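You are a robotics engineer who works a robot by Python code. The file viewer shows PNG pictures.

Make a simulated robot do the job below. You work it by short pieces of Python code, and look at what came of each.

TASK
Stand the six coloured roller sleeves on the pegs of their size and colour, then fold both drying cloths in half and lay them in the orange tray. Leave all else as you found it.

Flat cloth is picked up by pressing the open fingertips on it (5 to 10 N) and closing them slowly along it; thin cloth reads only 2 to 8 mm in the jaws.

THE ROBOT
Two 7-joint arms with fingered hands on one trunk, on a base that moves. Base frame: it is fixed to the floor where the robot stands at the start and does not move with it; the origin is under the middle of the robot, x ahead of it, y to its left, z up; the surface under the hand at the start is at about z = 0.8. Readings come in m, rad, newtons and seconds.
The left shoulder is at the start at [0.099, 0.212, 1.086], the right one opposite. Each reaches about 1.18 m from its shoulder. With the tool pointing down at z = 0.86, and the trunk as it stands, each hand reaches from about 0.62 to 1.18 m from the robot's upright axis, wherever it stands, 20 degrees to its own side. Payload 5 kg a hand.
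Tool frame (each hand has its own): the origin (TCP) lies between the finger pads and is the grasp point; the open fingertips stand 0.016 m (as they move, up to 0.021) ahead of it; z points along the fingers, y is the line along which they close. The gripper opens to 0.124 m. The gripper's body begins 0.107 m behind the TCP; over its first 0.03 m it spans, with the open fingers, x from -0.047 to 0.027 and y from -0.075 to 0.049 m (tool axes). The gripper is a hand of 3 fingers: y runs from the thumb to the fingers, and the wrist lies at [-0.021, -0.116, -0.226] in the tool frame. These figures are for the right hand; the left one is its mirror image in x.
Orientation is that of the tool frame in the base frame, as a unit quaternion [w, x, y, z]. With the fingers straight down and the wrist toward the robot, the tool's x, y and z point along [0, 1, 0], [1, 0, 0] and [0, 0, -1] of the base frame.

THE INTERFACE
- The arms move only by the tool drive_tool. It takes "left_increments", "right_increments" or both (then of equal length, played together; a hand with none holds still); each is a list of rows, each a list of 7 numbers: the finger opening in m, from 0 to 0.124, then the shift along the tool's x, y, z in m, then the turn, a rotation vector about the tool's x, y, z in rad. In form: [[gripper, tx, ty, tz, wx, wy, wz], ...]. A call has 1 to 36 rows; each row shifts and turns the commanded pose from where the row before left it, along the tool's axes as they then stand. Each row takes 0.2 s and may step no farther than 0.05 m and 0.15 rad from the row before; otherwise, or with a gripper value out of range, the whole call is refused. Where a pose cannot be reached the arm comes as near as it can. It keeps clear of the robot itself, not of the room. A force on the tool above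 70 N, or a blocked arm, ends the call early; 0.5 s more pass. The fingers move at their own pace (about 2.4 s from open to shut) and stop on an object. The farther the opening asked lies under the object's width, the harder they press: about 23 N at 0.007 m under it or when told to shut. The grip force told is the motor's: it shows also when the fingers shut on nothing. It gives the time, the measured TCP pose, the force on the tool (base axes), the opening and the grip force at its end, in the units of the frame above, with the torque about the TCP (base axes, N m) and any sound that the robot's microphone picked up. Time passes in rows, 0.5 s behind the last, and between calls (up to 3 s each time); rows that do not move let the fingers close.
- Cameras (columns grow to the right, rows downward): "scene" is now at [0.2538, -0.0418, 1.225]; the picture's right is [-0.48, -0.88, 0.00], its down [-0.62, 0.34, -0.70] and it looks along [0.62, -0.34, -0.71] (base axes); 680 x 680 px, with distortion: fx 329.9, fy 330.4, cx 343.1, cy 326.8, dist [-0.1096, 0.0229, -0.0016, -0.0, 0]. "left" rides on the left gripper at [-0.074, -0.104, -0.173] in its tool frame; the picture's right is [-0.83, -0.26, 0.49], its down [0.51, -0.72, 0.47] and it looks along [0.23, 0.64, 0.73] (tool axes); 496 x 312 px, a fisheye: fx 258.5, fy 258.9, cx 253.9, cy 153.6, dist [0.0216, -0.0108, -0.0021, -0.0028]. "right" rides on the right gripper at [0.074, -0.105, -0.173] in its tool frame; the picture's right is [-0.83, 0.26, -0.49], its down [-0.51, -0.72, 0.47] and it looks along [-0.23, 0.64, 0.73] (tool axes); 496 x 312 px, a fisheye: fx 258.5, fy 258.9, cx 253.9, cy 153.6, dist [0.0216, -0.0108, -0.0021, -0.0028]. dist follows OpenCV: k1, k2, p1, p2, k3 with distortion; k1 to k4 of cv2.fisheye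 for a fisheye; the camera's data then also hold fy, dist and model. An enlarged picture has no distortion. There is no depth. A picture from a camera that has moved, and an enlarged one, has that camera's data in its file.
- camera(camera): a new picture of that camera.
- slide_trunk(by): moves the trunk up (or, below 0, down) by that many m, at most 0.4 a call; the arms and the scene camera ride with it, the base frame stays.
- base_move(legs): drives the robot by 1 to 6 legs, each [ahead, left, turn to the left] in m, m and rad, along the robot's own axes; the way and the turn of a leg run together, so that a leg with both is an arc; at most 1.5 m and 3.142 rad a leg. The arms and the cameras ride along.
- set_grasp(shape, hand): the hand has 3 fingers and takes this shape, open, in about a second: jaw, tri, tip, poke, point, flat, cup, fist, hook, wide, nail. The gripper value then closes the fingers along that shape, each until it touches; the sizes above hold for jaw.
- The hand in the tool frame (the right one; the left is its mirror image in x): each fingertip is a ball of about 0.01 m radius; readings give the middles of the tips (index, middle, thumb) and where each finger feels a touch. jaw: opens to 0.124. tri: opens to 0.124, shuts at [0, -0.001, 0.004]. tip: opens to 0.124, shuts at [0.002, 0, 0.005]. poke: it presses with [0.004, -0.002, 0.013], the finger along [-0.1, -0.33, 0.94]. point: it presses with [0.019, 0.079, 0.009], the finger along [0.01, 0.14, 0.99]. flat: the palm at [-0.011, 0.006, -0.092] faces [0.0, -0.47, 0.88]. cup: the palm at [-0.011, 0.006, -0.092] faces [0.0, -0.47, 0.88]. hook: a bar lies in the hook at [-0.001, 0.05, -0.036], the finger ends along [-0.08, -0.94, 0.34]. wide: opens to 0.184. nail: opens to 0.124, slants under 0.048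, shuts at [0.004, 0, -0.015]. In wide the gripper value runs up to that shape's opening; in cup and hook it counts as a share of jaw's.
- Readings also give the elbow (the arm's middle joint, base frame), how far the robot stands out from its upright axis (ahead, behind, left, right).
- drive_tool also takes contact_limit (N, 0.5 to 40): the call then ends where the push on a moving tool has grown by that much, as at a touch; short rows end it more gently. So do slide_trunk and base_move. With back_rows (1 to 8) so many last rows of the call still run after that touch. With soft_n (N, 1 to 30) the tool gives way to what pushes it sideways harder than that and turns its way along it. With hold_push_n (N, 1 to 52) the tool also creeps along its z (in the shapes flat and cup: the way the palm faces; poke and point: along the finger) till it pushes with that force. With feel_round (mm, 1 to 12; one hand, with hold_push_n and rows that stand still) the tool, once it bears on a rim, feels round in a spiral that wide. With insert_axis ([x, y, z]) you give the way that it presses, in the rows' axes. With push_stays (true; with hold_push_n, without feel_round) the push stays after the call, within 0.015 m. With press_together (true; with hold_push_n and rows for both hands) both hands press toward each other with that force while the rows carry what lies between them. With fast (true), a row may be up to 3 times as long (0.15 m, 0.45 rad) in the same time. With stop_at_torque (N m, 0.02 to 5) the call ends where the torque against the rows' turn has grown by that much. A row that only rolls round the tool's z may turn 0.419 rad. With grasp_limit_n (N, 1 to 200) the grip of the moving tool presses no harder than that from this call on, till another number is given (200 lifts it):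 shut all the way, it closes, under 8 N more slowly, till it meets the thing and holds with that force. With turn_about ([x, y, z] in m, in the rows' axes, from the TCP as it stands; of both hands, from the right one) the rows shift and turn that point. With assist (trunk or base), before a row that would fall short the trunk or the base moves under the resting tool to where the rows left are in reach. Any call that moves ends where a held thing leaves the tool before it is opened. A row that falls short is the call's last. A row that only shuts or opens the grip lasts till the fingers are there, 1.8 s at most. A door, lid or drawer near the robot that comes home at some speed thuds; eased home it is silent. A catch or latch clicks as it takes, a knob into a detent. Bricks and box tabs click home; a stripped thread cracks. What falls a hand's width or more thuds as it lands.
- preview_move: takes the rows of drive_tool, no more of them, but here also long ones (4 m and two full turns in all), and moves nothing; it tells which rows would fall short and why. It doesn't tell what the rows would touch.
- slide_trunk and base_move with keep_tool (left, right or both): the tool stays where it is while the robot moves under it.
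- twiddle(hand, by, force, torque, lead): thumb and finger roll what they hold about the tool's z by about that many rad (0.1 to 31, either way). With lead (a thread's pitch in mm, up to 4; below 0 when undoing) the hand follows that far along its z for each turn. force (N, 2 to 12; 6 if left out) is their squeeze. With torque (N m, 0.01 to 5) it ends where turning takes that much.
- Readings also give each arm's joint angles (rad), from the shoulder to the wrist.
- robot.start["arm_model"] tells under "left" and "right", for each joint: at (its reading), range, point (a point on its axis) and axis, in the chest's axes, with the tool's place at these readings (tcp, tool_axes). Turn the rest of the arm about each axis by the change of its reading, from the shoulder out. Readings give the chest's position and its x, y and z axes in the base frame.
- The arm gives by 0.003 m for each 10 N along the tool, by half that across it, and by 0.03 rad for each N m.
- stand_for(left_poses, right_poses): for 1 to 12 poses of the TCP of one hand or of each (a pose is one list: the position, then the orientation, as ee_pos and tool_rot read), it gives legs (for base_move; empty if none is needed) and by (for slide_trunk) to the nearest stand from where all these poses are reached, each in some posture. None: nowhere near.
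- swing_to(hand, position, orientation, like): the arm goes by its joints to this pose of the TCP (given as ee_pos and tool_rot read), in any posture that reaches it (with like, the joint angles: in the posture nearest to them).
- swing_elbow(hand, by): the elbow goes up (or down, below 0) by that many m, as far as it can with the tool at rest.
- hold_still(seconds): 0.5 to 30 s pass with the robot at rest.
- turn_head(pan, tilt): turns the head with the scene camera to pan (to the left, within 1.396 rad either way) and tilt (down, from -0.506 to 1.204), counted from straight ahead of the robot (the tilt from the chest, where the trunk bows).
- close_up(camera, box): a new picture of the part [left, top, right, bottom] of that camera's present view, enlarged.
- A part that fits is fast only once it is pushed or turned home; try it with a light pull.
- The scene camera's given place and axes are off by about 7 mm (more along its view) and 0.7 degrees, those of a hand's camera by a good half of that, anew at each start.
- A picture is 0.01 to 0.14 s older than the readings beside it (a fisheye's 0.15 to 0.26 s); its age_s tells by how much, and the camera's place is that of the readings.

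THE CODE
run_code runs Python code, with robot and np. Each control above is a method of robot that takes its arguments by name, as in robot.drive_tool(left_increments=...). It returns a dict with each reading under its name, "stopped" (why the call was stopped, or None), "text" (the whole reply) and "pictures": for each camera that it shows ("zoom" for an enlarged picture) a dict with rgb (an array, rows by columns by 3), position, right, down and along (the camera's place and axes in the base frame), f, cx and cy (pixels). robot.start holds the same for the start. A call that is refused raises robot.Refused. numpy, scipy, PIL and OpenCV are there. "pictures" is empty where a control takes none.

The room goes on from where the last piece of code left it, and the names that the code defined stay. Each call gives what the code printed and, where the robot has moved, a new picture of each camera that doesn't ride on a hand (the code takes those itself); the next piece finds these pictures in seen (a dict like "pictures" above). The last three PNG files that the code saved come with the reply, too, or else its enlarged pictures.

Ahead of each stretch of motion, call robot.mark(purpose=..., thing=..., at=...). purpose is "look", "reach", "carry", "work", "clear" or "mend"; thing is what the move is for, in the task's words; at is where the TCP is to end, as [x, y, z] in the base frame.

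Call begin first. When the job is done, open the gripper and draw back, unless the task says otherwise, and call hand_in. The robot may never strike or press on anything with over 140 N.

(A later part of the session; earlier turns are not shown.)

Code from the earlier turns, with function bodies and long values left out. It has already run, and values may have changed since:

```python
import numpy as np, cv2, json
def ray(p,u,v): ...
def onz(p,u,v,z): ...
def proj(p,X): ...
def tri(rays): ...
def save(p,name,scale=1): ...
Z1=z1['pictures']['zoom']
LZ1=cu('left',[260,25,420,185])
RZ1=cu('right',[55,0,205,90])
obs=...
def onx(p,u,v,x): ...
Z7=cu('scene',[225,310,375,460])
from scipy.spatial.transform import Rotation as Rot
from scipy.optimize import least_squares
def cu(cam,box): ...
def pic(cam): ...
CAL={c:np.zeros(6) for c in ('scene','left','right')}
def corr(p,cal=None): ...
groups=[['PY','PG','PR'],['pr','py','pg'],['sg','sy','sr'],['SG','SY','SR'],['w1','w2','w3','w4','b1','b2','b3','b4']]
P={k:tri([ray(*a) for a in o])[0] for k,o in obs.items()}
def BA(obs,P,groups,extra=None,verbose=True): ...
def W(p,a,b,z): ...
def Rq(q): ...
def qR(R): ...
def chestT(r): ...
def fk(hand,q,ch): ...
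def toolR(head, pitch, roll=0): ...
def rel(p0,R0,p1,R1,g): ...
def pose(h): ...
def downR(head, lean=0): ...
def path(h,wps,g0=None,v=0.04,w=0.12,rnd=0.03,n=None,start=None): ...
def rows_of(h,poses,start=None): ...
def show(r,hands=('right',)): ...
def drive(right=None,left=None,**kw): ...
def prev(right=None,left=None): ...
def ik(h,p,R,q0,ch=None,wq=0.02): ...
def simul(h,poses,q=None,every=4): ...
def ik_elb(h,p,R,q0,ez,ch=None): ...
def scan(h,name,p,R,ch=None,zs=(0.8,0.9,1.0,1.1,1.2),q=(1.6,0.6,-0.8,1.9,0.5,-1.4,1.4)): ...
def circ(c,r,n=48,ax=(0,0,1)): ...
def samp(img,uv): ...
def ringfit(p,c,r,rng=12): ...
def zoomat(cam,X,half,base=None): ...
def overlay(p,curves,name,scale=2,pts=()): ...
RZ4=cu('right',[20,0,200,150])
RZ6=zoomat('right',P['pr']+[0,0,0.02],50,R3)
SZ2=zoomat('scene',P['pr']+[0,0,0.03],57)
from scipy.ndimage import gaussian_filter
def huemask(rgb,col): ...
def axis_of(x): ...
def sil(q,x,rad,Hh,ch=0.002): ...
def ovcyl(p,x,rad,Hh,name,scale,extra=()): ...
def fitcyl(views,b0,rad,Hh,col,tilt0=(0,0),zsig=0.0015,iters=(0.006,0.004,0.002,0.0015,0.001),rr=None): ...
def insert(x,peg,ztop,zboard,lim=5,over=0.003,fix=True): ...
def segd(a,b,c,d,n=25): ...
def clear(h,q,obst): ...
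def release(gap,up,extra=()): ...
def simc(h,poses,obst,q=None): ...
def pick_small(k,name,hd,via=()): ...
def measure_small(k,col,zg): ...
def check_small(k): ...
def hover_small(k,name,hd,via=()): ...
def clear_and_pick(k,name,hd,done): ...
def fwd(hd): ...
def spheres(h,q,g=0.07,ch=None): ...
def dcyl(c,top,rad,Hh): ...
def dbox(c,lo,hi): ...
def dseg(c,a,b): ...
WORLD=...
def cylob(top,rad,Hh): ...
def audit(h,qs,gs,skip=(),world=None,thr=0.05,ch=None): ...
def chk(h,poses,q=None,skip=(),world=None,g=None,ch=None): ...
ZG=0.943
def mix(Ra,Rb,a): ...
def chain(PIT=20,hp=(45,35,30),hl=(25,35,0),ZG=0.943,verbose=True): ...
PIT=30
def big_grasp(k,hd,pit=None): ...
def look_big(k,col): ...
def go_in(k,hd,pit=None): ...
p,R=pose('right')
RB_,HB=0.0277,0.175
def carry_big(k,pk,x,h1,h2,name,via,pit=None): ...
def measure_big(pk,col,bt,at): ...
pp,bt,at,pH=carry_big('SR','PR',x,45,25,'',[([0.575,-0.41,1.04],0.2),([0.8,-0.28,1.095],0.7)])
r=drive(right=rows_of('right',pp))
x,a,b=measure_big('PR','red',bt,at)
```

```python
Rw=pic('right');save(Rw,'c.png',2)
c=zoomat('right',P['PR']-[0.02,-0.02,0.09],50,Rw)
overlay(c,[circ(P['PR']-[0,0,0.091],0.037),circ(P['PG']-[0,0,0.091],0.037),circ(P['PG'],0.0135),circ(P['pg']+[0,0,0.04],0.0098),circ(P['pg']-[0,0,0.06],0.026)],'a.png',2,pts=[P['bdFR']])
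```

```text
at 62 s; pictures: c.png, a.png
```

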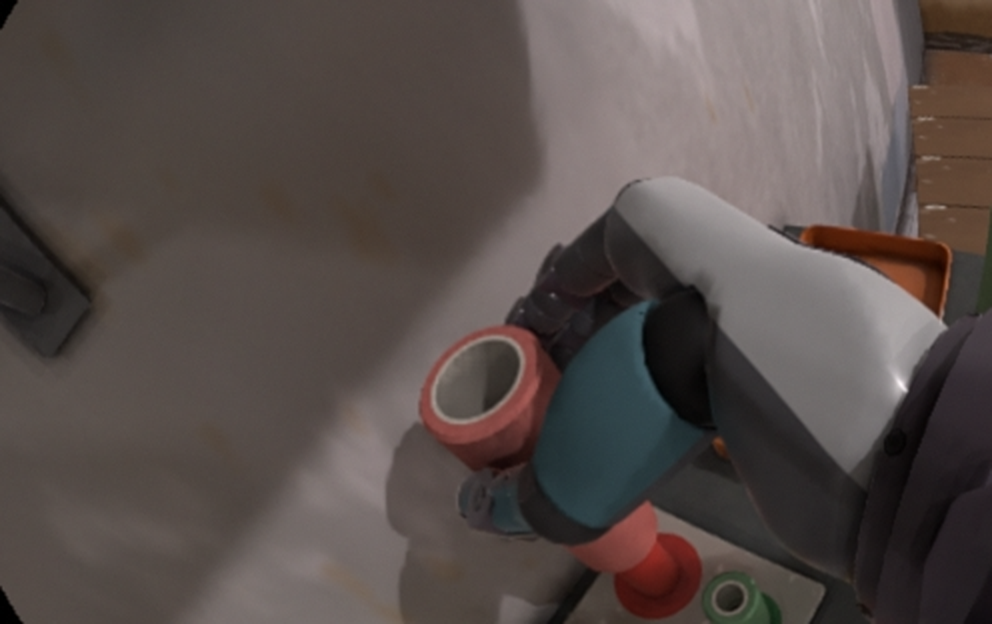

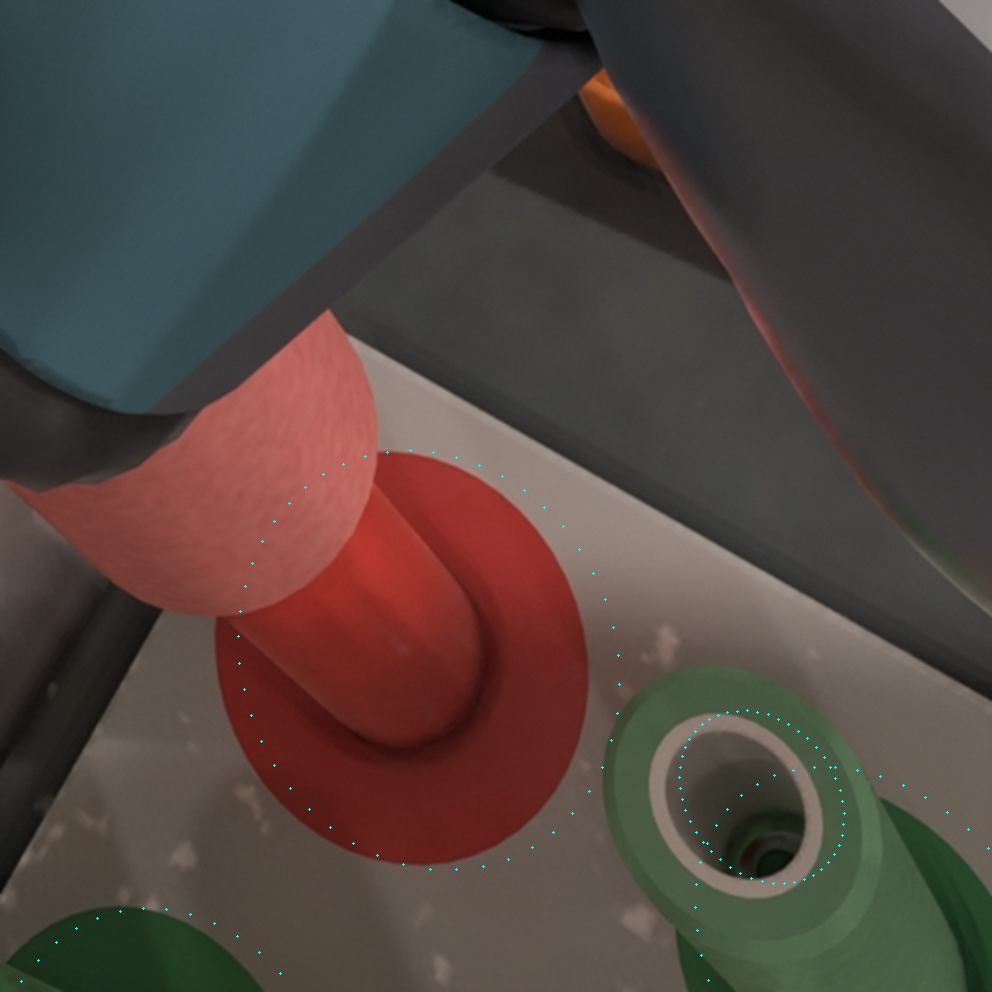

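```python
def discfit(p,c,rad,col,rng=0.007):
    q=corr(p);ims=[gaussian_filter(p['rgb'][...,i].astype(float),0.8) for i in range(3)]
    hsv=cv2.cvtColor(np.ascontiguousarray(p['rgb']),cv2.COLOR_RGB2HSV_FULL).astype(float);sat=gaussian_filter(hsv[...,1]/255,0.8)
    m=gaussian_filter(huemask(p['rgb'],col).astype(float),0.8);c=np.array(c,float);Hh,W_=m.shape;n_in=0
    for rg in(rng,0.003,0.002):
        X=circ(c,rad,72);uv=proj(q,X);u2=proj(q,c+(X-c)*1.02);E=[]
        for u,v,Xi in zip(uv,u2,X):
            n=(v-u)/np.linalg.norm(v-u);L=max(3,rg*np.linalg.norm(v-u)/(0.02*rad));t=np.arange(-L,L+.1,0.5);pts=u+np.outer(t,n)
            if pts.min()<4 or pts[:,0].max()>W_-5 or pts[:,1].max()>Hh-5: continue
            g=np.sqrt(sum((samp(c_,pts+n)-samp(c_,pts-n))**2 for c_ in ims))*(samp(m,pts-3*n)>0.6)*(samp(sat,pts+3*n)<0.38)*(samp(m,pts+3*n)<0.4)
            i=g.argmax()
            if g[i]>7 and 0<i<len(t)-1: E.append(onz(q,*pts[i],c[2])[:2])
        if len(E)<20: return None
        E=np.array(E);s=least_squares(lambda y:(np.linalg.norm(E-y[:2],axis=1)-y[2])/0.0005,np.r_[c[:2],rad],loss='cauchy',x_scale=.001);c[:2]=s.x[:2];n_in=(np.abs(s.fun)<2).sum()
    if n_in<34: return None
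    return proj(q,c)[0],c,s.x[2],n_in
views=dict(Z1=Z1,Z7=Z7,LZ1=LZ1,RZ1=RZ1,RZ4=RZ4,RZ6=RZ6,SZ2=SZ2,c=c,sb=b)
COL=dict(Y='yellow',G='green',R='red')
for k in('PY','PG','PR','pr','py','pg'):
    obs['d'+k]=[];P['d'+k]=np.array([*P[k][:2],0.822])
    for nm,v in views.items():
        f=discfit(v,P['d'+k],0.037 if k[0]=='P' else 0.026,COL[k[1].upper()])
        if f: print(k,nm,np.round((f[1]-P['d'+k])[:2]*1000,1),round(f[2],4),f[3]);obs['d'+k].append((v,*f[0]))
groups2=groups+[['d'+k for k in('PY','PG','PR','pr','py','pg')]]
def extra(X): return np.concatenate([(X[k][:2]-X['d'+k][:2])/0.0003 for k in('PY','PG','PR','pr','py','pg')]+[[(X['dPR'][2]-0.822)/0.002]])
cal,X=BA(obs,P,groups2,extra);print(cal)
```

```text
PY Z1 [3.8 1.5] 0.037 45
PY Z7 [3.2 1.3] 0.0369 48
PY LZ1 [4.7 2.2] 0.0366 55
PY RZ1 [3.6 0.3] 0.0367 60
PY RZ4 [3.9 0.4] 0.0365 59
PG Z1 [4.  0.4] 0.0368 52
PG Z7 [3.7 0.3] 0.0368 50
PG LZ1 [5.3 0.9] 0.0367 55
PG RZ1 [ 4.1 -0.5] 0.0367 52
PG RZ4 [ 4.3 -0.6] 0.0366 59
PG SZ2 [3.7 0.3] 0.0367 34
PR Z1 [ 3.2 -0.4] 0.0369 40
PR Z7 [ 2.9 -0.4] 0.0368 42
PR LZ1 [4.7 0. ] 0.0366 57
PR RZ1 [ 3.3 -1.3] 0.0367 45
PR RZ4 [ 3.8 -1.5] 0.0367 56
PR c [4.7 2.6] 0.0368 55
pr LZ1 [1.8 1.5] 0.0256 55
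pr RZ1 [0.9 0.1] 0.0258 42
pr RZ4 [ 1.1 -0.1] 0.0257 65
pr RZ6 [ 0.7 -0.8] 0.0259 59
py LZ1 [0.9 1.3] 0.0256 65
py RZ1 [-0.2  0. ] 0.0257 64
py RZ4 [ 0.2 -0. ] 0.0256 64
pg Z1 [0.4 0.5] 0.0259 61
pg Z7 [0.2 0.5] 0.0259 61
pg LZ1 [1.8 0.8] 0.0257 65
pg RZ1 [ 0.4 -0.2] 0.0258 66
pg RZ4 [ 0.8 -0.3] 0.0259 65
PY [ 1.0093 -0.0094  0.9122] [[-0.6, -0.5], [-1.8, 0.9], [0.6, 1.9], [-1.0, -0.2], [0.9, -0.3]]
PG [ 1.007  -0.109   0.9123] [[-0.3, 1.0], [-2.4, 0.7], [1.9, 0.6], [-0.4, -0.5], [1.2, -0.4]]
PR [ 1.0055 -0.2088  0.9121] [[-0.2, 0.4], [-1.1, 0.2], [1.7, -0.5], [-0.1, 0.1], [1.3, -0.4]]
pr [ 0.9245 -0.0081  0.8822] [[-0.1, -0.5], [-1.9, -0.6], [0.1, 1.1], [2.1, 0.3], [-0.1, 0.4]]
py [ 0.9233 -0.1077  0.8822] [[0.4, -0.2], [-1.1, 0.2], [-1.0, 1.3], [-0.3, -0.4], [0.0, -0.2]]
pg [ 0.9207 -0.2074  0.8821] [[-0.0, 0.4], [-0.5, -0.4], [-0.5, -0.5], [-0.4, -0.1], [0.2, -0.6]]
sg [ 0.8351 -0.0137  0.8974] [[-0.8, -0.7], [1.5, -0.2], [-0.1, 1.0], [-0.5, -0.1], [-0.1, 0.1]]
w2 [ 0.7695 -0.1455  0.799 ] [[-0.9, 0.5], [-0.1, -0.2], [0.2, 0.0], [0.9, -0.2], [-0.5, -0.1]]
b1 [ 0.7728 -0.1827  0.7991] [[-0.1, 1.0], [-0.2, -0.8], [0.3, -0.1], [0.6, 0.3], [-0.4, -0.5], [0.1, -0.2]]
sr [ 0.6969 -0.4184  0.8975] [[-0.0, 0.5], [0.4, 0.3], [0.5, 1.3], [-2.4, -1.7], [1.9, 0.5]]
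SG [ 0.7962 -0.5009  0.9733] [[-0.8, 0.2], [0.3, 0.3], [0.4, 0.0]]
SY [ 0.6471 -0.4979  0.9731] [[0.2, 0.3], [-0.1, -1.4], [0.6, 0.0]]
b2 [ 0.7636 -0.3908  0.799 ] [[-0.8, -0.3], [1.3, -0.7], [-0.5, -1.1], [-0.4, 0.6], [-2.2, 0.8], [-1.2, 0.7], [1.2, 0.9]]
SR [ 0.5577 -0.5264  0.9732] [[0.1, -0.3], [-0.1, 0.3]]
b3 [ 0.5553 -0.3823  0.7989] [[-0.3, -0.3], [-0.2, -0.4], [-0.3, 1.0]]
b4 [ 0.564 -0.175  0.799] [[1.2, -0.5], [-0.2, -0.4], [-0.1, 0.2], [-0.5, 0.3]]
w3 [ 0.5606 -0.1371  0.799 ] [[0.7, -1.4], [-0.8, -0.2], [-0.4, 0.7], [-0.2, -0.0]]
w1 [0.7778 0.0631 0.7991] [[0.0, -0.4], [-0.7, 0.7], [0.0, 0.2], [-0.1, -0.2], [0.0, 0.5]]
w4 [0.5683 0.0714 0.799 ] [[0.3, 0.7], [-0.1, -0.4]]
bdFR [ 0.8805 -0.2552  0.8211] [[-1.8, 0.5], [0.1, 1.4], [1.4, -1.3], [1.0, -1.8]]
dPY [ 1.0094 -0.0092  0.8229] [[1.1, -0.2], [0.9, -0.2], [1.2, 0.2], [-0.9, -0.3], [-0.9, -0.1]]
dPG [ 1.0071 -0.1089  0.8229] [[0.4, -0.1], [0.3, 0.0], [1.2, 0.5], [-0.9, -0.6], [-1.0, -0.4], [0.6, 0.1]]
dPR [ 1.0056 -0.2088  0.8228] [[0.1, -0.2], [0.1, -0.2], [1.1, 0.4], [-0.5, -0.8], [-0.7, -0.5], [0.5, 0.0]]
dpr [ 0.9245 -0.0082  0.8231] [[1.9, -0.3], [0.0, 0.3], [-0.3, 0.2], [-1.2, -1.0]]
dpy [ 0.9233 -0.1076  0.8228] [[1.2, -0.5], [0.2, -0.4], [-0.1, -0.3]]
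dpg [ 0.9207 -0.2073  0.8227] [[0.4, -0.5], [0.5, -0.3], [1.4, 0.3], [-0.2, -0.6], [-0.4, -0.3]]
{'scene': array([-0.0056, -0.0023, -0.0019,  0.0035,  0.004 , -0.0063]), 'left': array([ 0.0012, -0.0009,  0.0027,  0.0015,  0.008 , -0.0031]), 'right': array([ 0.0017, -0.0034, -0.005 , -0.003 , -0.0049,  0.0034])}
at 62 s; pictures: none, as the robot has not moved
```

```python
CAL.update(cal);P.update(X)
x=fitcyl([a,c,b],x[:3],RB_,HB,'red',tilt0=x[3:],rr=0.0204,zsig=0.003)
ex=[circ(P['PR'],0.0135,24),circ(P['dPR'],0.037)]
ovcyl(c,x,RB_,HB,'a.png',1.6,ex);ovcyl(b,x,RB_,HB,'b.png',1.4,ex);ovcyl(a,x,RB_,HB,'c.png',1.6,ex);print(P['PR'])
p,R=pose('right');print(R.T@(x[:3]-p),R.T@axis_of(x))
```

```text
inliers [[10, 19, 40], [6, 19, 0], [28, 19, 8]] bottom [ 1.0064 -0.2115  0.9252] tilt deg [-0.7587 -1.3602]
[ 1.0055 -0.2088  0.9121]
[-0.1235  0.0035  0.0778] [ 0.8566 -0.0173 -0.5156]
at 62 s; pictures: a.png, b.png, c.png
```

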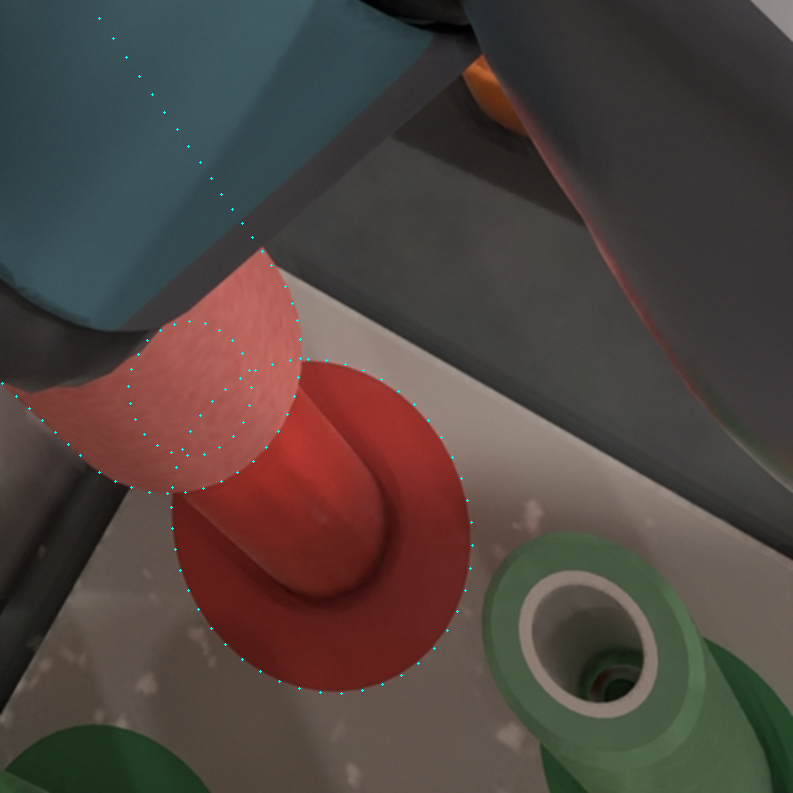

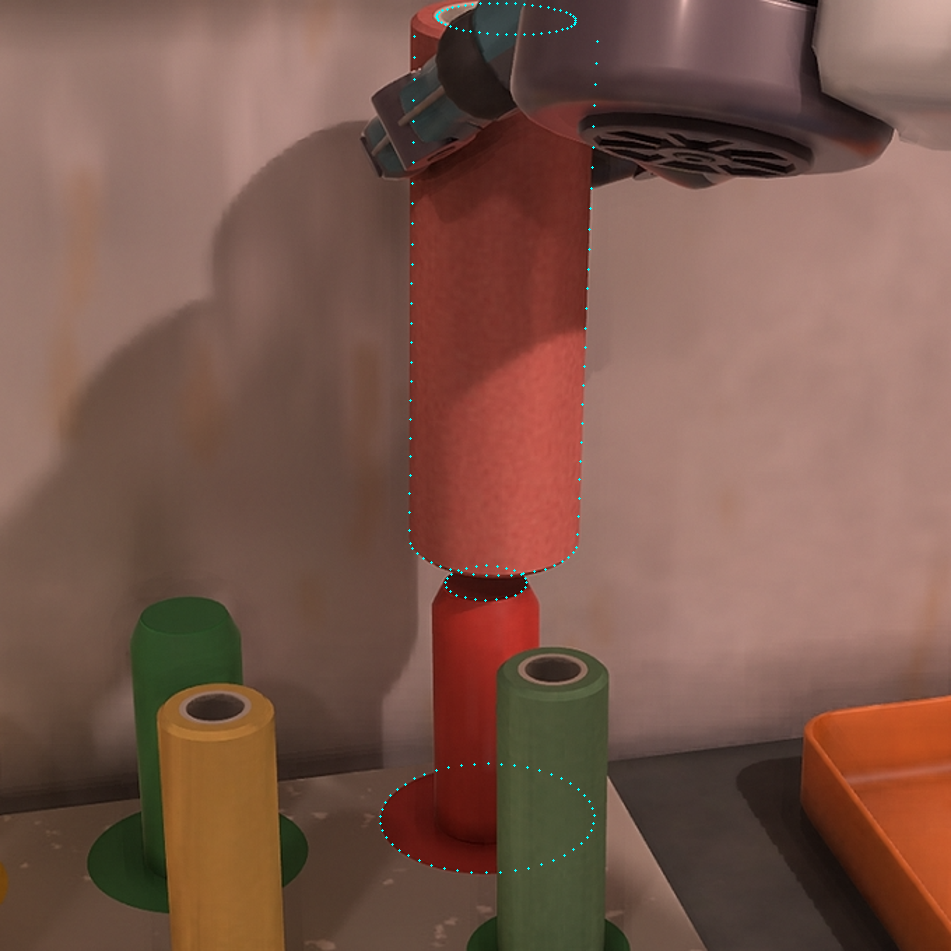

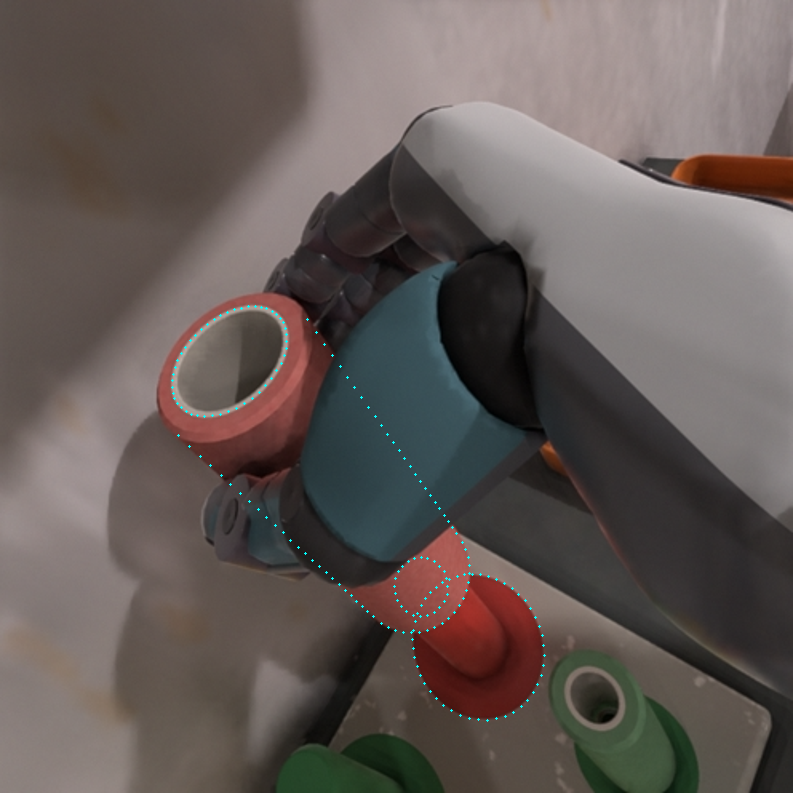

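```python
r=insert(x,P['PR'][:2],0.9125,0.8225,over=0.002)
a=zoomat('scene',P['PR']-[0,0,0.02],62);save(a,'a.png')
b=zoomat('right',P['dPR'],60);overlay(b,[circ(P['dPR'],0.037),circ(P['dPR']+[0,0,0.002],RB_)],'b.png',1.3)
```

```text
t 66.8 stopped: stopped in row 15 (right hand): the force on the tool changed by as much as was asked; the commanded pose now lies on the row's line, as far along as the tool got
right pos [1.0035, -0.2104, 0.9679] rot [-0.112, 0.851, 0.185, 0.479] F [1.3, -1.9, 0.2] gap 0.0466 grip 15.5 elbow [0.4693, -0.5126, 1.113] q [2.293, 0.757, -1.738, 1.67, 0.482, -1.178, 2.744]
   right_touch : [[0.0066, 0.0233, 0.0033], [-0.015, 0.0266, 0.0071], [-0.0006, -0.0298, 0.0011]]
   right joints allow a turn about the tool's z of : [1.745, -1.745]
   stopped in row 15 (right hand) : the force on the tool changed by as much as was asked; the commanded pose now lies on the row's line, as far along as the tool got
bottom now [ 1.0066 -0.21    0.822 ]
at 67 s; pictures: scene, a.png, b.png
```

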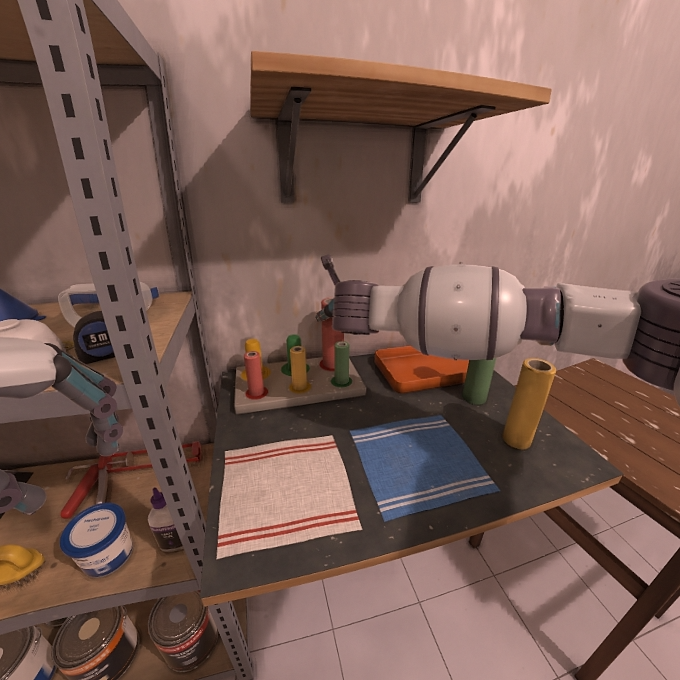

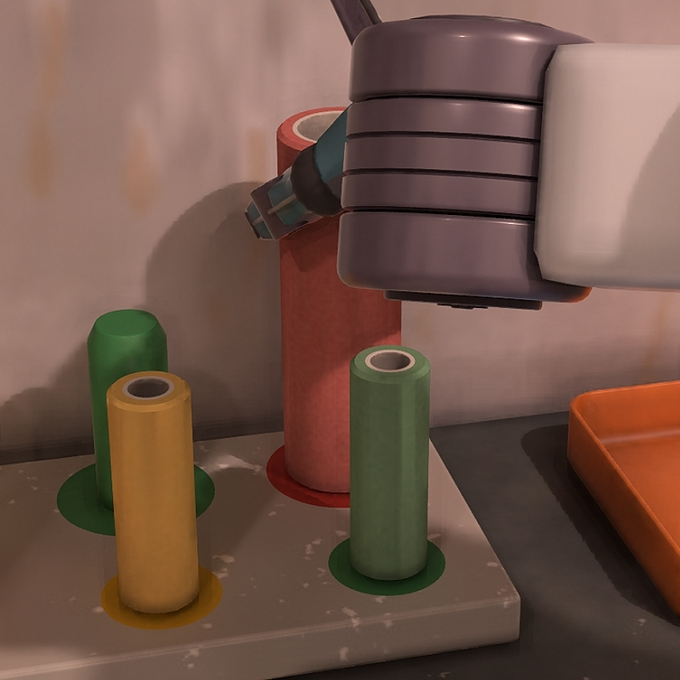

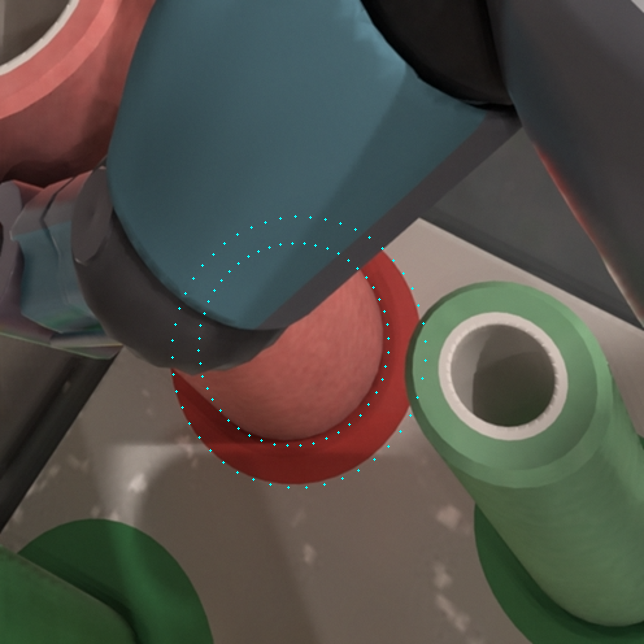

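```python
def big_grasp(k,hd,pit=None):
    R=toolR(hd,pit or PIT);return np.array([*P[k][:2],ZG])-0.001*fwd(hd)+0.004*R[:,1],R
def leave_to(pk,done,k,name,hd,via,pit=None,gap=0.078,run=True):
    p,R=pose('right');WORLD['on_'+pk]=cylob([*P[pk][:2],0.998],0.028,0.175)
    pG,RG=big_grasp(k,hd,pit)
    w=[(p-0.075*R[:,2],None,gap)]+[(np.array(v),mix(R,RG,a),0.095) for v,a in via]+[(pG-0.05*fwd(hd)+[0,0,0.07],RG,0.095)]
    pp=path('right',w,g0=gap,rnd=0.03);chk('right',pp);prev(right=rows_of('right',pp))
    if not run: return
    robot.mark(purpose='clear',thing=done,at=(p-0.075*R[:,2]).tolist())
    drive(right=[[gap,0,0,0,0,0,0]])
    pp=path('right',w,g0=gap,rnd=0.03)
    robot.mark(purpose='reach',thing=name,at=pG.tolist())
    return drive(right=rows_of('right',pp))
def look_big(k,col):
    a=zoomat('right',P[k]-[0,0,0.06],110);b=zoomat('scene',P[k]-[0,0,0.08],70)
    x=fitcyl([a,b],np.array([*P[k][:2],0.799]),RB_,HB,col,zsig=0.0005,rr=0.0204)
    ovcyl(a,x,RB_,HB,'a.png',1.5);ovcyl(b,x,RB_,HB,'b.png',1);print('was',P[k]);return x
r=leave_to('PR','large red roller sleeve','SY','large yellow roller sleeve',35,[([0.74,-0.37,1.05],0.6),([0.64,-0.49,1.04],0.9)])
x=look_big('SY','yellow')
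```

```text
near: {'wall': (0.032, 'tip', 0), 'on_PR': (0.009, 'tip', 0), 'SY': (0.04, 'tip', 13)} | joint margin 0.17 j4 | max step 0.11 | q [ 2.42  1.98 -1.67  2.31  0.92 -0.7   1.96] elb [-0.05 -0.67  1.05]
every row is in reach
right fingertips at the last pose, as now bent (base frame): [[0.63, -0.548, 1.018], [0.622, -0.558, 0.998], [0.587, -0.496, 1.012]]
t 68.5 stopped: None
right pos [1.002, -0.2075, 0.9687] rot [-0.113, 0.851, 0.184, 0.478] F [0.2, -0.8, 0.2] gap 0.0784 grip 0.0 elbow [0.4711, -0.5142, 1.1134] q [2.293, 0.757, -1.737, 1.672, 0.485, -1.178, 2.744]
   left_mean force : [0.05, -0.02, -0.12]
   right_mean force : [0.89, -1.23, -0.32]
   right joints allow a turn about the tool's z of : [1.745, -1.745]
t 71.9 stopped: None
right pos [0.6064, -0.5305, 1.0122] rot [-0.149, 0.826, 0.259, 0.478] F [0.7, -1.2, -0.2] gap 0.0958 grip 0.0 elbow [-0.0548, -0.6634, 1.0524] q [2.421, 1.979, -1.676, 2.314, 0.902, -0.696, 1.97]
   right joints allow a turn about the tool's z of : [1.745, -6.283]
inliers [[17, 5, 17], [46, 20, 40]] bottom [ 0.6491 -0.4982  0.7968] tilt deg [ 0.3461 -0.3162]
was [ 0.6471 -0.4979  0.9731]
at 72 s; pictures: scene, a.png, b.png
```

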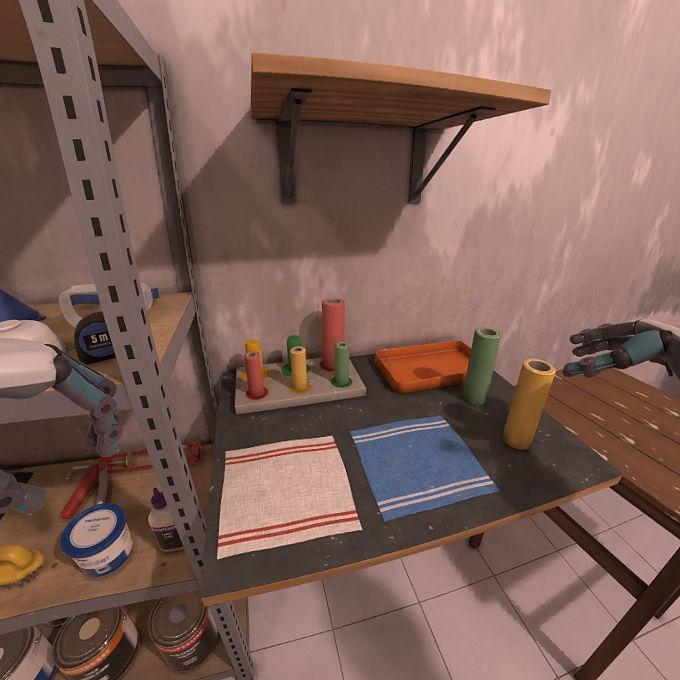

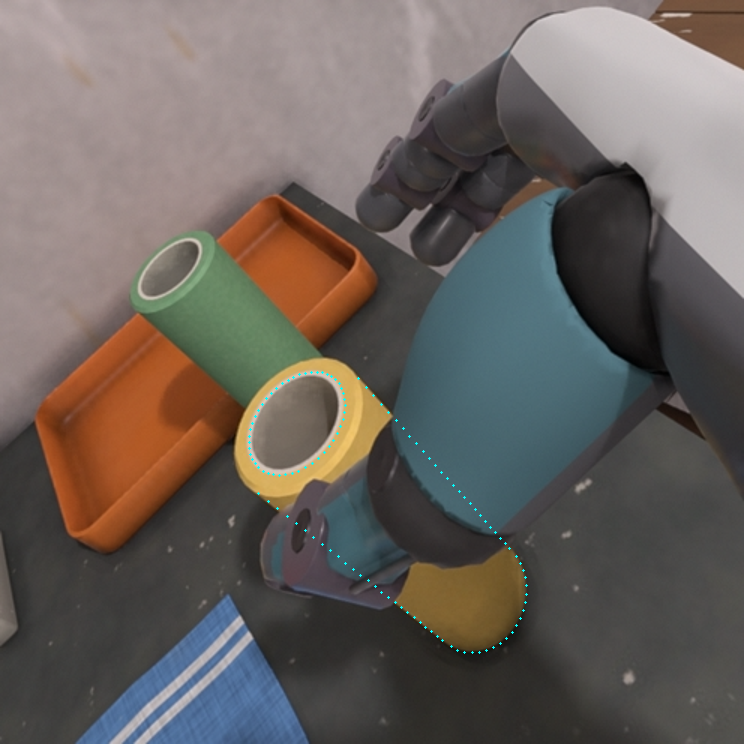

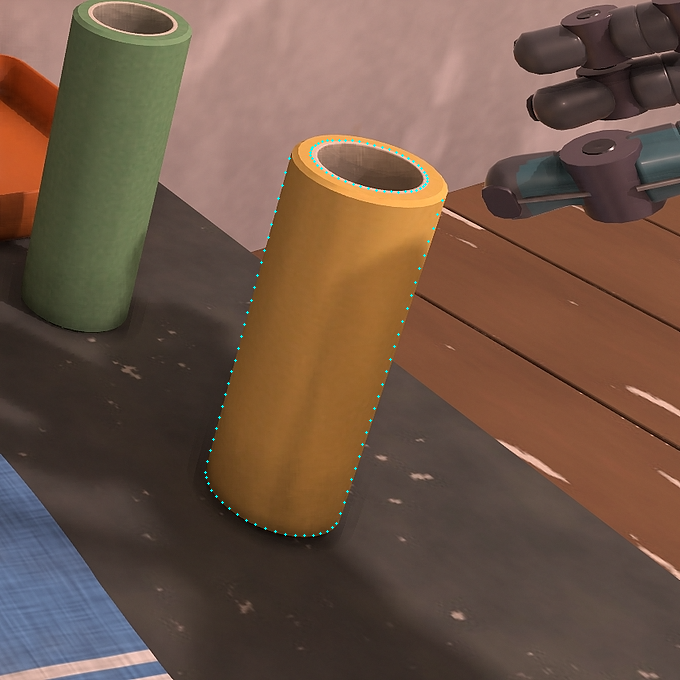

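```python
P['SY']=np.array([0.6488,-0.4985,0.9725])
X=go_in('SY',35);p,R=pose('right')
assert abs((X-p)@fwd(35))<0.006 and abs((X-p)@R[:,1]+0.003)<0.005
r=drive(right=[[0.0,0,0,0,0,0,0]],grasp_limit_n=15);print(r['right_fingertips'])
x=look_big('SY','yellow')
pp,bt,at,pH=carry_big('SY','PY',x,35,35,'',[([0.68,-0.38,1.04],0.2),([0.84,-0.13,1.1],0.7)]);print(len(pp),bt,at)
prev(right=rows_of('right',pp))
```

```text
t 73.4 stopped: None
right pos [0.6508, -0.5037, 0.9425] rot [-0.151, 0.825, 0.263, 0.476] F [-0.5, -0.7, 1.1] gap 0.0833 grip 0.0 elbow [0.0021, -0.679, 1.053] q [2.44, 1.861, -1.881, 2.283, 0.583, -0.648, 2.236]
   right joints allow a turn about the tool's z of : [1.745, -6.283]
ring [-6.1109  0.0732] 130.40821981817518 [ 0.6504 -0.4976  0.9725] fwd 0.0031912465441048805 y -0.0052081216767990235
t 75.7 stopped: None
right pos [0.6506, -0.5038, 0.9426] rot [-0.152, 0.826, 0.262, 0.476] F [-0.8, 0.2, 0.3] gap 0.046 grip 15.2 elbow [0.0021, -0.679, 1.053] q [2.44, 1.861, -1.881, 2.283, 0.585, -0.649, 2.234]
   left_mean force : [0.09, -0.15, -0.13]
   right_mean force : [-0.13, 0.13, 0.05]
   right_touch : [[0.0083, 0.024, 0.0022], [-0.0159, 0.0232, 0.0044], [0.0004, -0.0306, 0.0045]]
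   right joints allow a turn about the tool's z of : [1.745, -6.283]
[[0.0088, 0.0303, 0.0051], [-0.0162, 0.0295, 0.0052], [-0.0003, -0.0378, 0.0046]]
inliers [[20, 4, 18], [46, 20, 35]] bottom [ 0.6482 -0.4966  0.7994] tilt deg [ 0.464  -1.5153]
was [ 0.6488 -0.4985  0.9725]
  near: {'wall': (0.03, 'tip', 22)} | joint margin 0.11 j4 | max step 0.10 | q [ 2.41  0.49 -1.7   1.57  0.61 -1.2   2.65] elb [ 0.53 -0.4   1.17]
   sleeve to on_pr 0.039
   sleeve to on_py 0.039
22 [-0.1229 -0.007   0.0736] [ 0.8609  0.0246 -0.5083]
every row is in reach
right fingertips at the last pose, as now bent (base frame): [[1.036, -0.032, 1.079], [1.026, -0.04, 1.058], [0.993, 0.02, 1.071]]
at 76 s; pictures: scene, a.png, b.png
```

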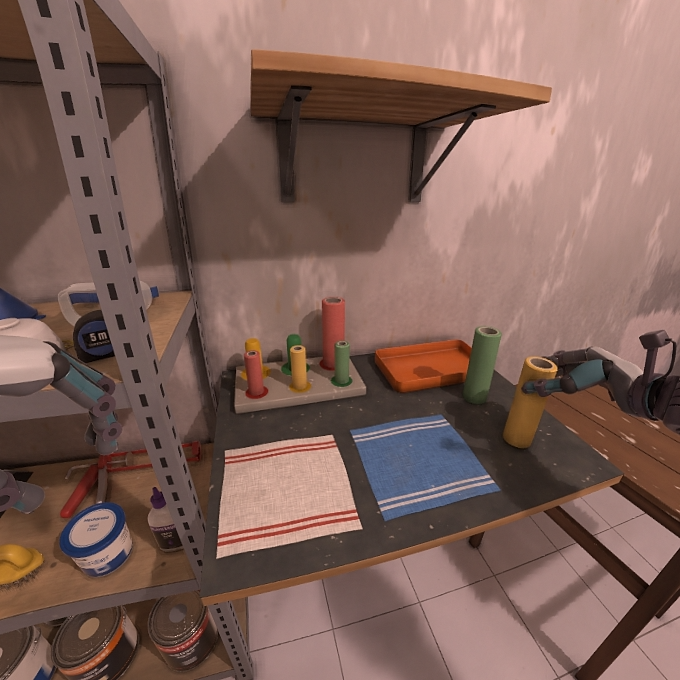

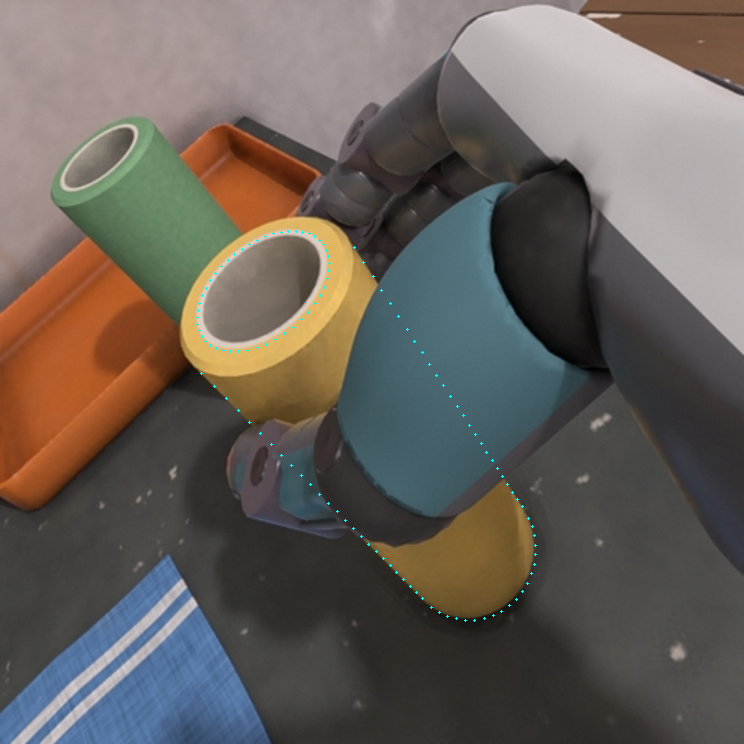

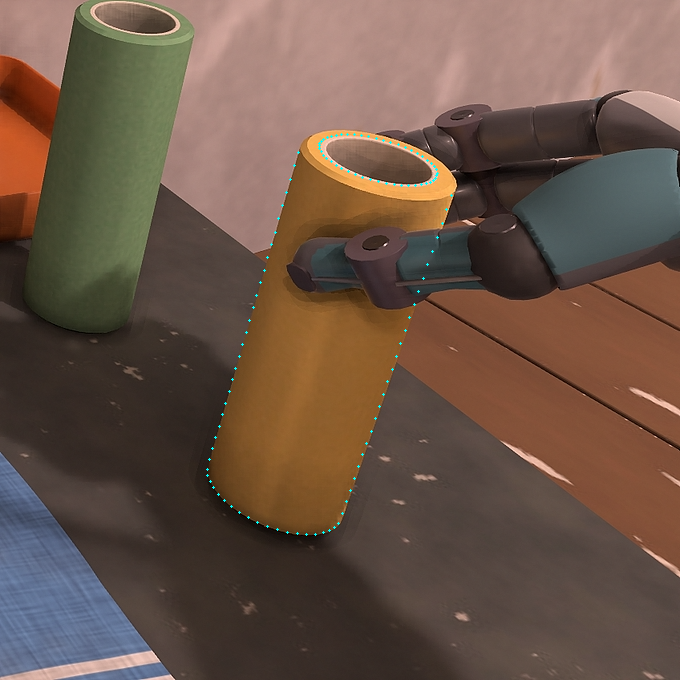

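```python
def measure_big(pk,col,bt,at):
    p,R=pose('right');b0=p+R@bt;a0=R@at;base=pic('right')
    a=zoomat('right',b0+[0,0,0.07],125,base);b=zoomat('scene',b0+[0,0,0.02],62);c=zoomat('right',b0-[0,0,0.05],50,base)
    x=fitcyl([a,c,b],b0,RB_,HB,col,tilt0=a0[:2]/a0[2],rr=0.0202,zsig=0.003)
    ex=[circ(P[pk],0.0135,24),circ(P['d'+pk],0.037)]
    ovcyl(c,x,RB_,HB,'a.png',1.5,ex);ovcyl(b,x,RB_,HB,'b.png',1.3,ex);print('peg',P[pk],'disc',discfit(c,P['d'+pk],0.037,col));return x,a,b,c
robot.mark(purpose='carry',thing='large yellow roller sleeve to the large yellow peg',at=(pH-[0,0,0.107]).tolist())
r=drive(right=rows_of('right',pp))
x,a,b,c=measure_big('PY','yellow',bt,at)
```

```text
t 80.7 stopped: None
right pos [1.0103, -0.0139, 1.0737] rot [-0.14, 0.825, 0.266, 0.479] F [0.7, 0.0, 0.0] gap 0.0454 grip 15.0 elbow [0.5293, -0.4008, 1.1799] q [2.433, 0.483, -1.731, 1.566, 0.618, -1.187, 2.676]
   right_touch : [[0.0069, 0.0232, 0.0024], [-0.0168, 0.0229, 0.0052], [-0.0002, -0.0299, 0.0041]]
   right joints allow a turn about the tool's z of : [1.745, -1.745]
inliers [[13, 17, 40], [8, 18, 0], [29, 11, 0]] bottom [ 1.0157 -0.0065  0.93  ] tilt deg [-1.7739 -2.0376]
peg [ 1.0093 -0.0094  0.9122] disc (array([268.4129, 370.6436]), array([ 1.0117, -0.0083,  0.8229]), np.float64(0.03696322249330884), np.int64(52))
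at 81 s; pictures: scene, a.png, b.png
```

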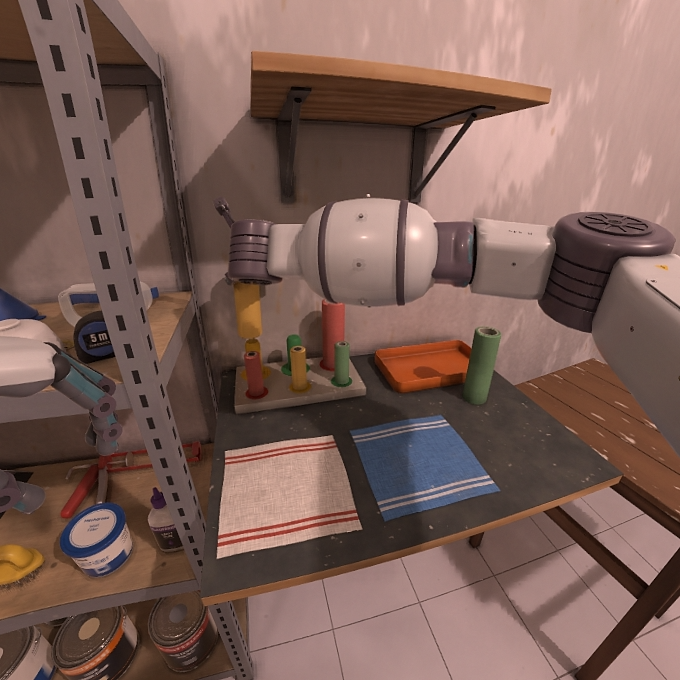

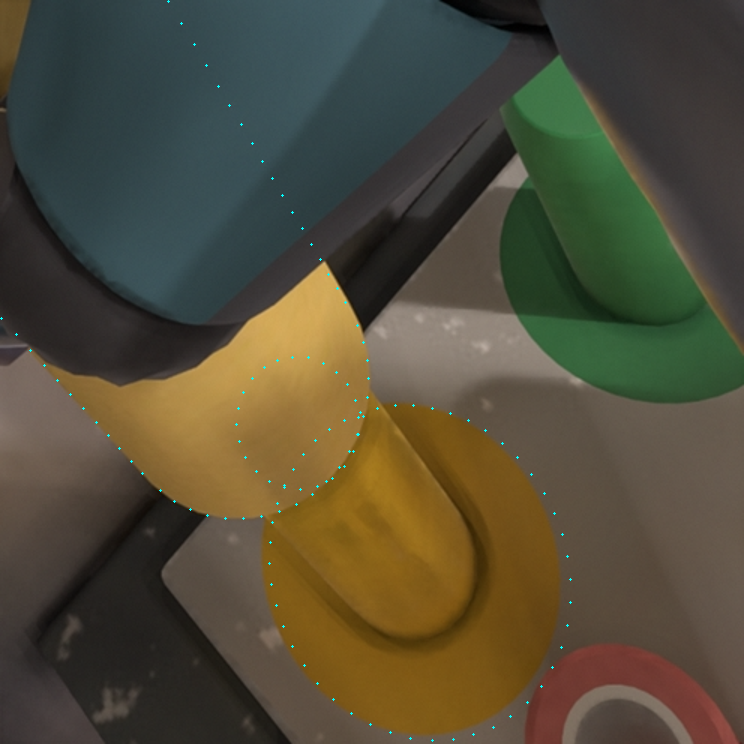

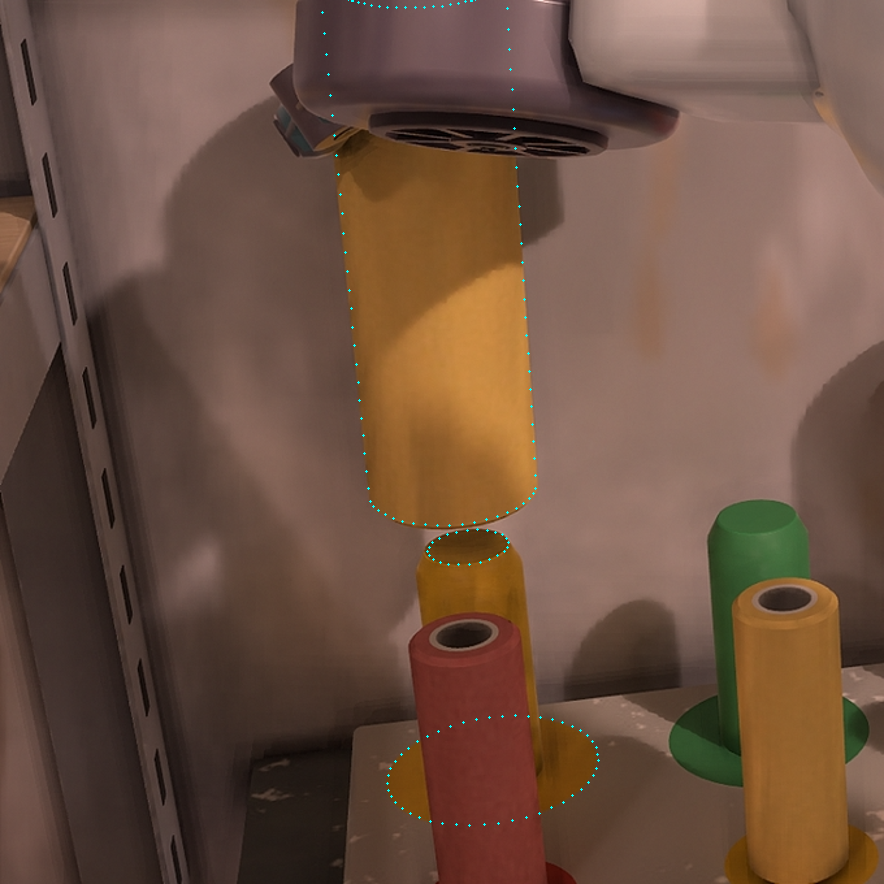

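```python
r=insert(x,[1.0108,-0.009],0.9125,0.8225,over=0.002)
a=zoomat('scene',P['PY']-[0,0,0.02],62);save(a,'a.png')
b=zoomat('right',P['dPY'],60);overlay(b,[circ(P['dPY'],0.037),circ(P['dPY']+[0,0,0.002],RB_)],'b.png',1.3)
# plan the last large sleeve
def plan_SG(pit,h1,h2,dz=0):
    p,R=pose('right');Wd=dict(WORLD);Wd['on_PY']=cylob([*P['PY'][:2],0.998],0.028,0.175);pG,RG=big_grasp('SG',h1,pit)
    w=[(p-0.075*R[:,2],None,0.078),([0.80,-0.30,1.06],mix(R,RG,0.6),0.095),(pG-0.05*fwd(h1)+[0,0,0.07],RG,0.095),(pG,RG,0.085)]
    q=chk('right',path('right',w,g0=0.078),world=Wd);Wd.pop('SG');R2=toolR(h2,pit);pH=np.array([*P['PG'][:2],1.073])
    w=[(pG+[0,0,0.06],None,0),([0.84,-0.2,1.1],mix(RG,R2,0.7),0),(pH+[-0.05,0,0.028],R2,0),(pH+[0,0,0.02],R2,0),(pH-[0,0,0.106],R2,0)]
    return chk('right',path('right',w,start=(pG,RG),g0=0),q,world=Wd,g=0.066)
for a_ in[(30,25,0),(38,25,0),(45,25,0),(38,25,4)]: print(a_);plan_SG(*a_)
```

```text
t 86.0 stopped: stopped in row 15 (right hand): the force on the tool changed by as much as was asked; the commanded pose now lies on the row's line, as far along as the tool got
right pos [1.0106, -0.0106, 0.9663] rot [-0.131, 0.835, 0.271, 0.46] F [2.6, -1.0, 1.0] gap 0.0438 grip 14.8 elbow [0.5379, -0.3974, 1.1173] q [2.293, 0.473, -1.735, 1.567, 0.494, -1.196, 2.709]
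   right_touch : [[0.0074, 0.0238, 0.0031], [-0.015, 0.0234, 0.0054], [0.0001, -0.0298, 0.0038]]
   right joints allow a turn about the tool's z of : [2.094, -1.745]
   stopped in row 15 (right hand) : the force on the tool changed by as much as was asked; the commanded pose now lies on the row's line, as far along as the tool got
bottom now [ 1.0115 -0.0083  0.8223]
(30, 25, 0)
  near: {'wall': (0.026, 'tip', 0), 'on_PY': (0.008, 'tip', 1), 'on_PR': (0.043, 'tip', 5), 'SG': (0.008, 'tip', 19)} | joint margin 0.29 j7 | max step 0.10 | q [ 2.34  1.5  -1.82  2.05  0.41 -0.85  2.58] elb [ 0.17 -0.69  1.09]
  near: {'on_PR': (0.009, 'dip', 20), 'on_PY': (0.013, 'dip', 19)} | joint margin 0.00 j7 | max step 0.13 | q [ 2.28  0.38 -1.73  1.45  0.52 -1.71  3.  ] elb [ 0.55 -0.36  1.11]
(38, 25, 0)
  near: {'wall': (0.026, 'tip', 0), 'on_PY': (0.008, 'tip', 1), 'on_PR': (0.044, 'tip', 5), 'SG': (0.008, 'tip', 19)} | joint margin 0.29 j7 | max step 0.10 | q [ 2.39  1.47 -1.81  2.03  0.59 -0.95  2.38] elb [ 0.18 -0.68  1.09]
  near: {'on_PR': (0.008, 'dip', 19), 'on_PY': (0.013, 'dip', 20)} | joint margin 0.09 j7 | max step 0.13 | q [ 2.33  0.36 -1.76  1.4   0.68 -1.69  2.91] elb [ 0.56 -0.35  1.14]
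(45, 25, 0)
  near: {'wall': (0.026, 'tip', 0), 'on_PY': (0.008, 'tip', 1), 'on_PR': (0.044, 'tip', 5), 'SG': (0.008, 'tip', 19)} | joint margin 0.29 j7 | max step 0.10 | q [ 2.42  1.43 -1.8   2.    0.71 -1.05  2.24] elb [ 0.2  -0.68  1.1 ]
  near: {'on_PR': (0.008, 'dip', 20), 'on_PY': (0.012, 'dip', 19)} | joint margin 0.16 j6 | max step 0.13 | q [ 2.36  0.34 -1.76  1.34  0.8  -1.7   2.81] elb [ 0.56 -0.34  1.15]
(38, 25, 4)
  near: {'wall': (0.026, 'tip', 0), 'on_PY': (0.008, 'tip', 1), 'on_PR': (0.044, 'tip', 5), 'SG': (0.008, 'tip', 19)} | joint margin 0.29 j7 | max step 0.10 | q [ 2.39  1.47 -1.81  2.03  0.59 -0.95  2.38] elb [ 0.18 -0.68  1.09]
  near: {'wall': (0.048, 'tip', 20), 'on_PR': (0.007, 'pip', 20), 'on_PY': (0.015, 'dip', 20)} | joint margin 0.12 j7 | max step 0.12 | q [ 2.33  0.4  -1.76  1.44  0.67 -1.64  2.88] elb [ 0.55 -0.36  1.14]
at 86 s; pictures: scene, a.png, b.png
```

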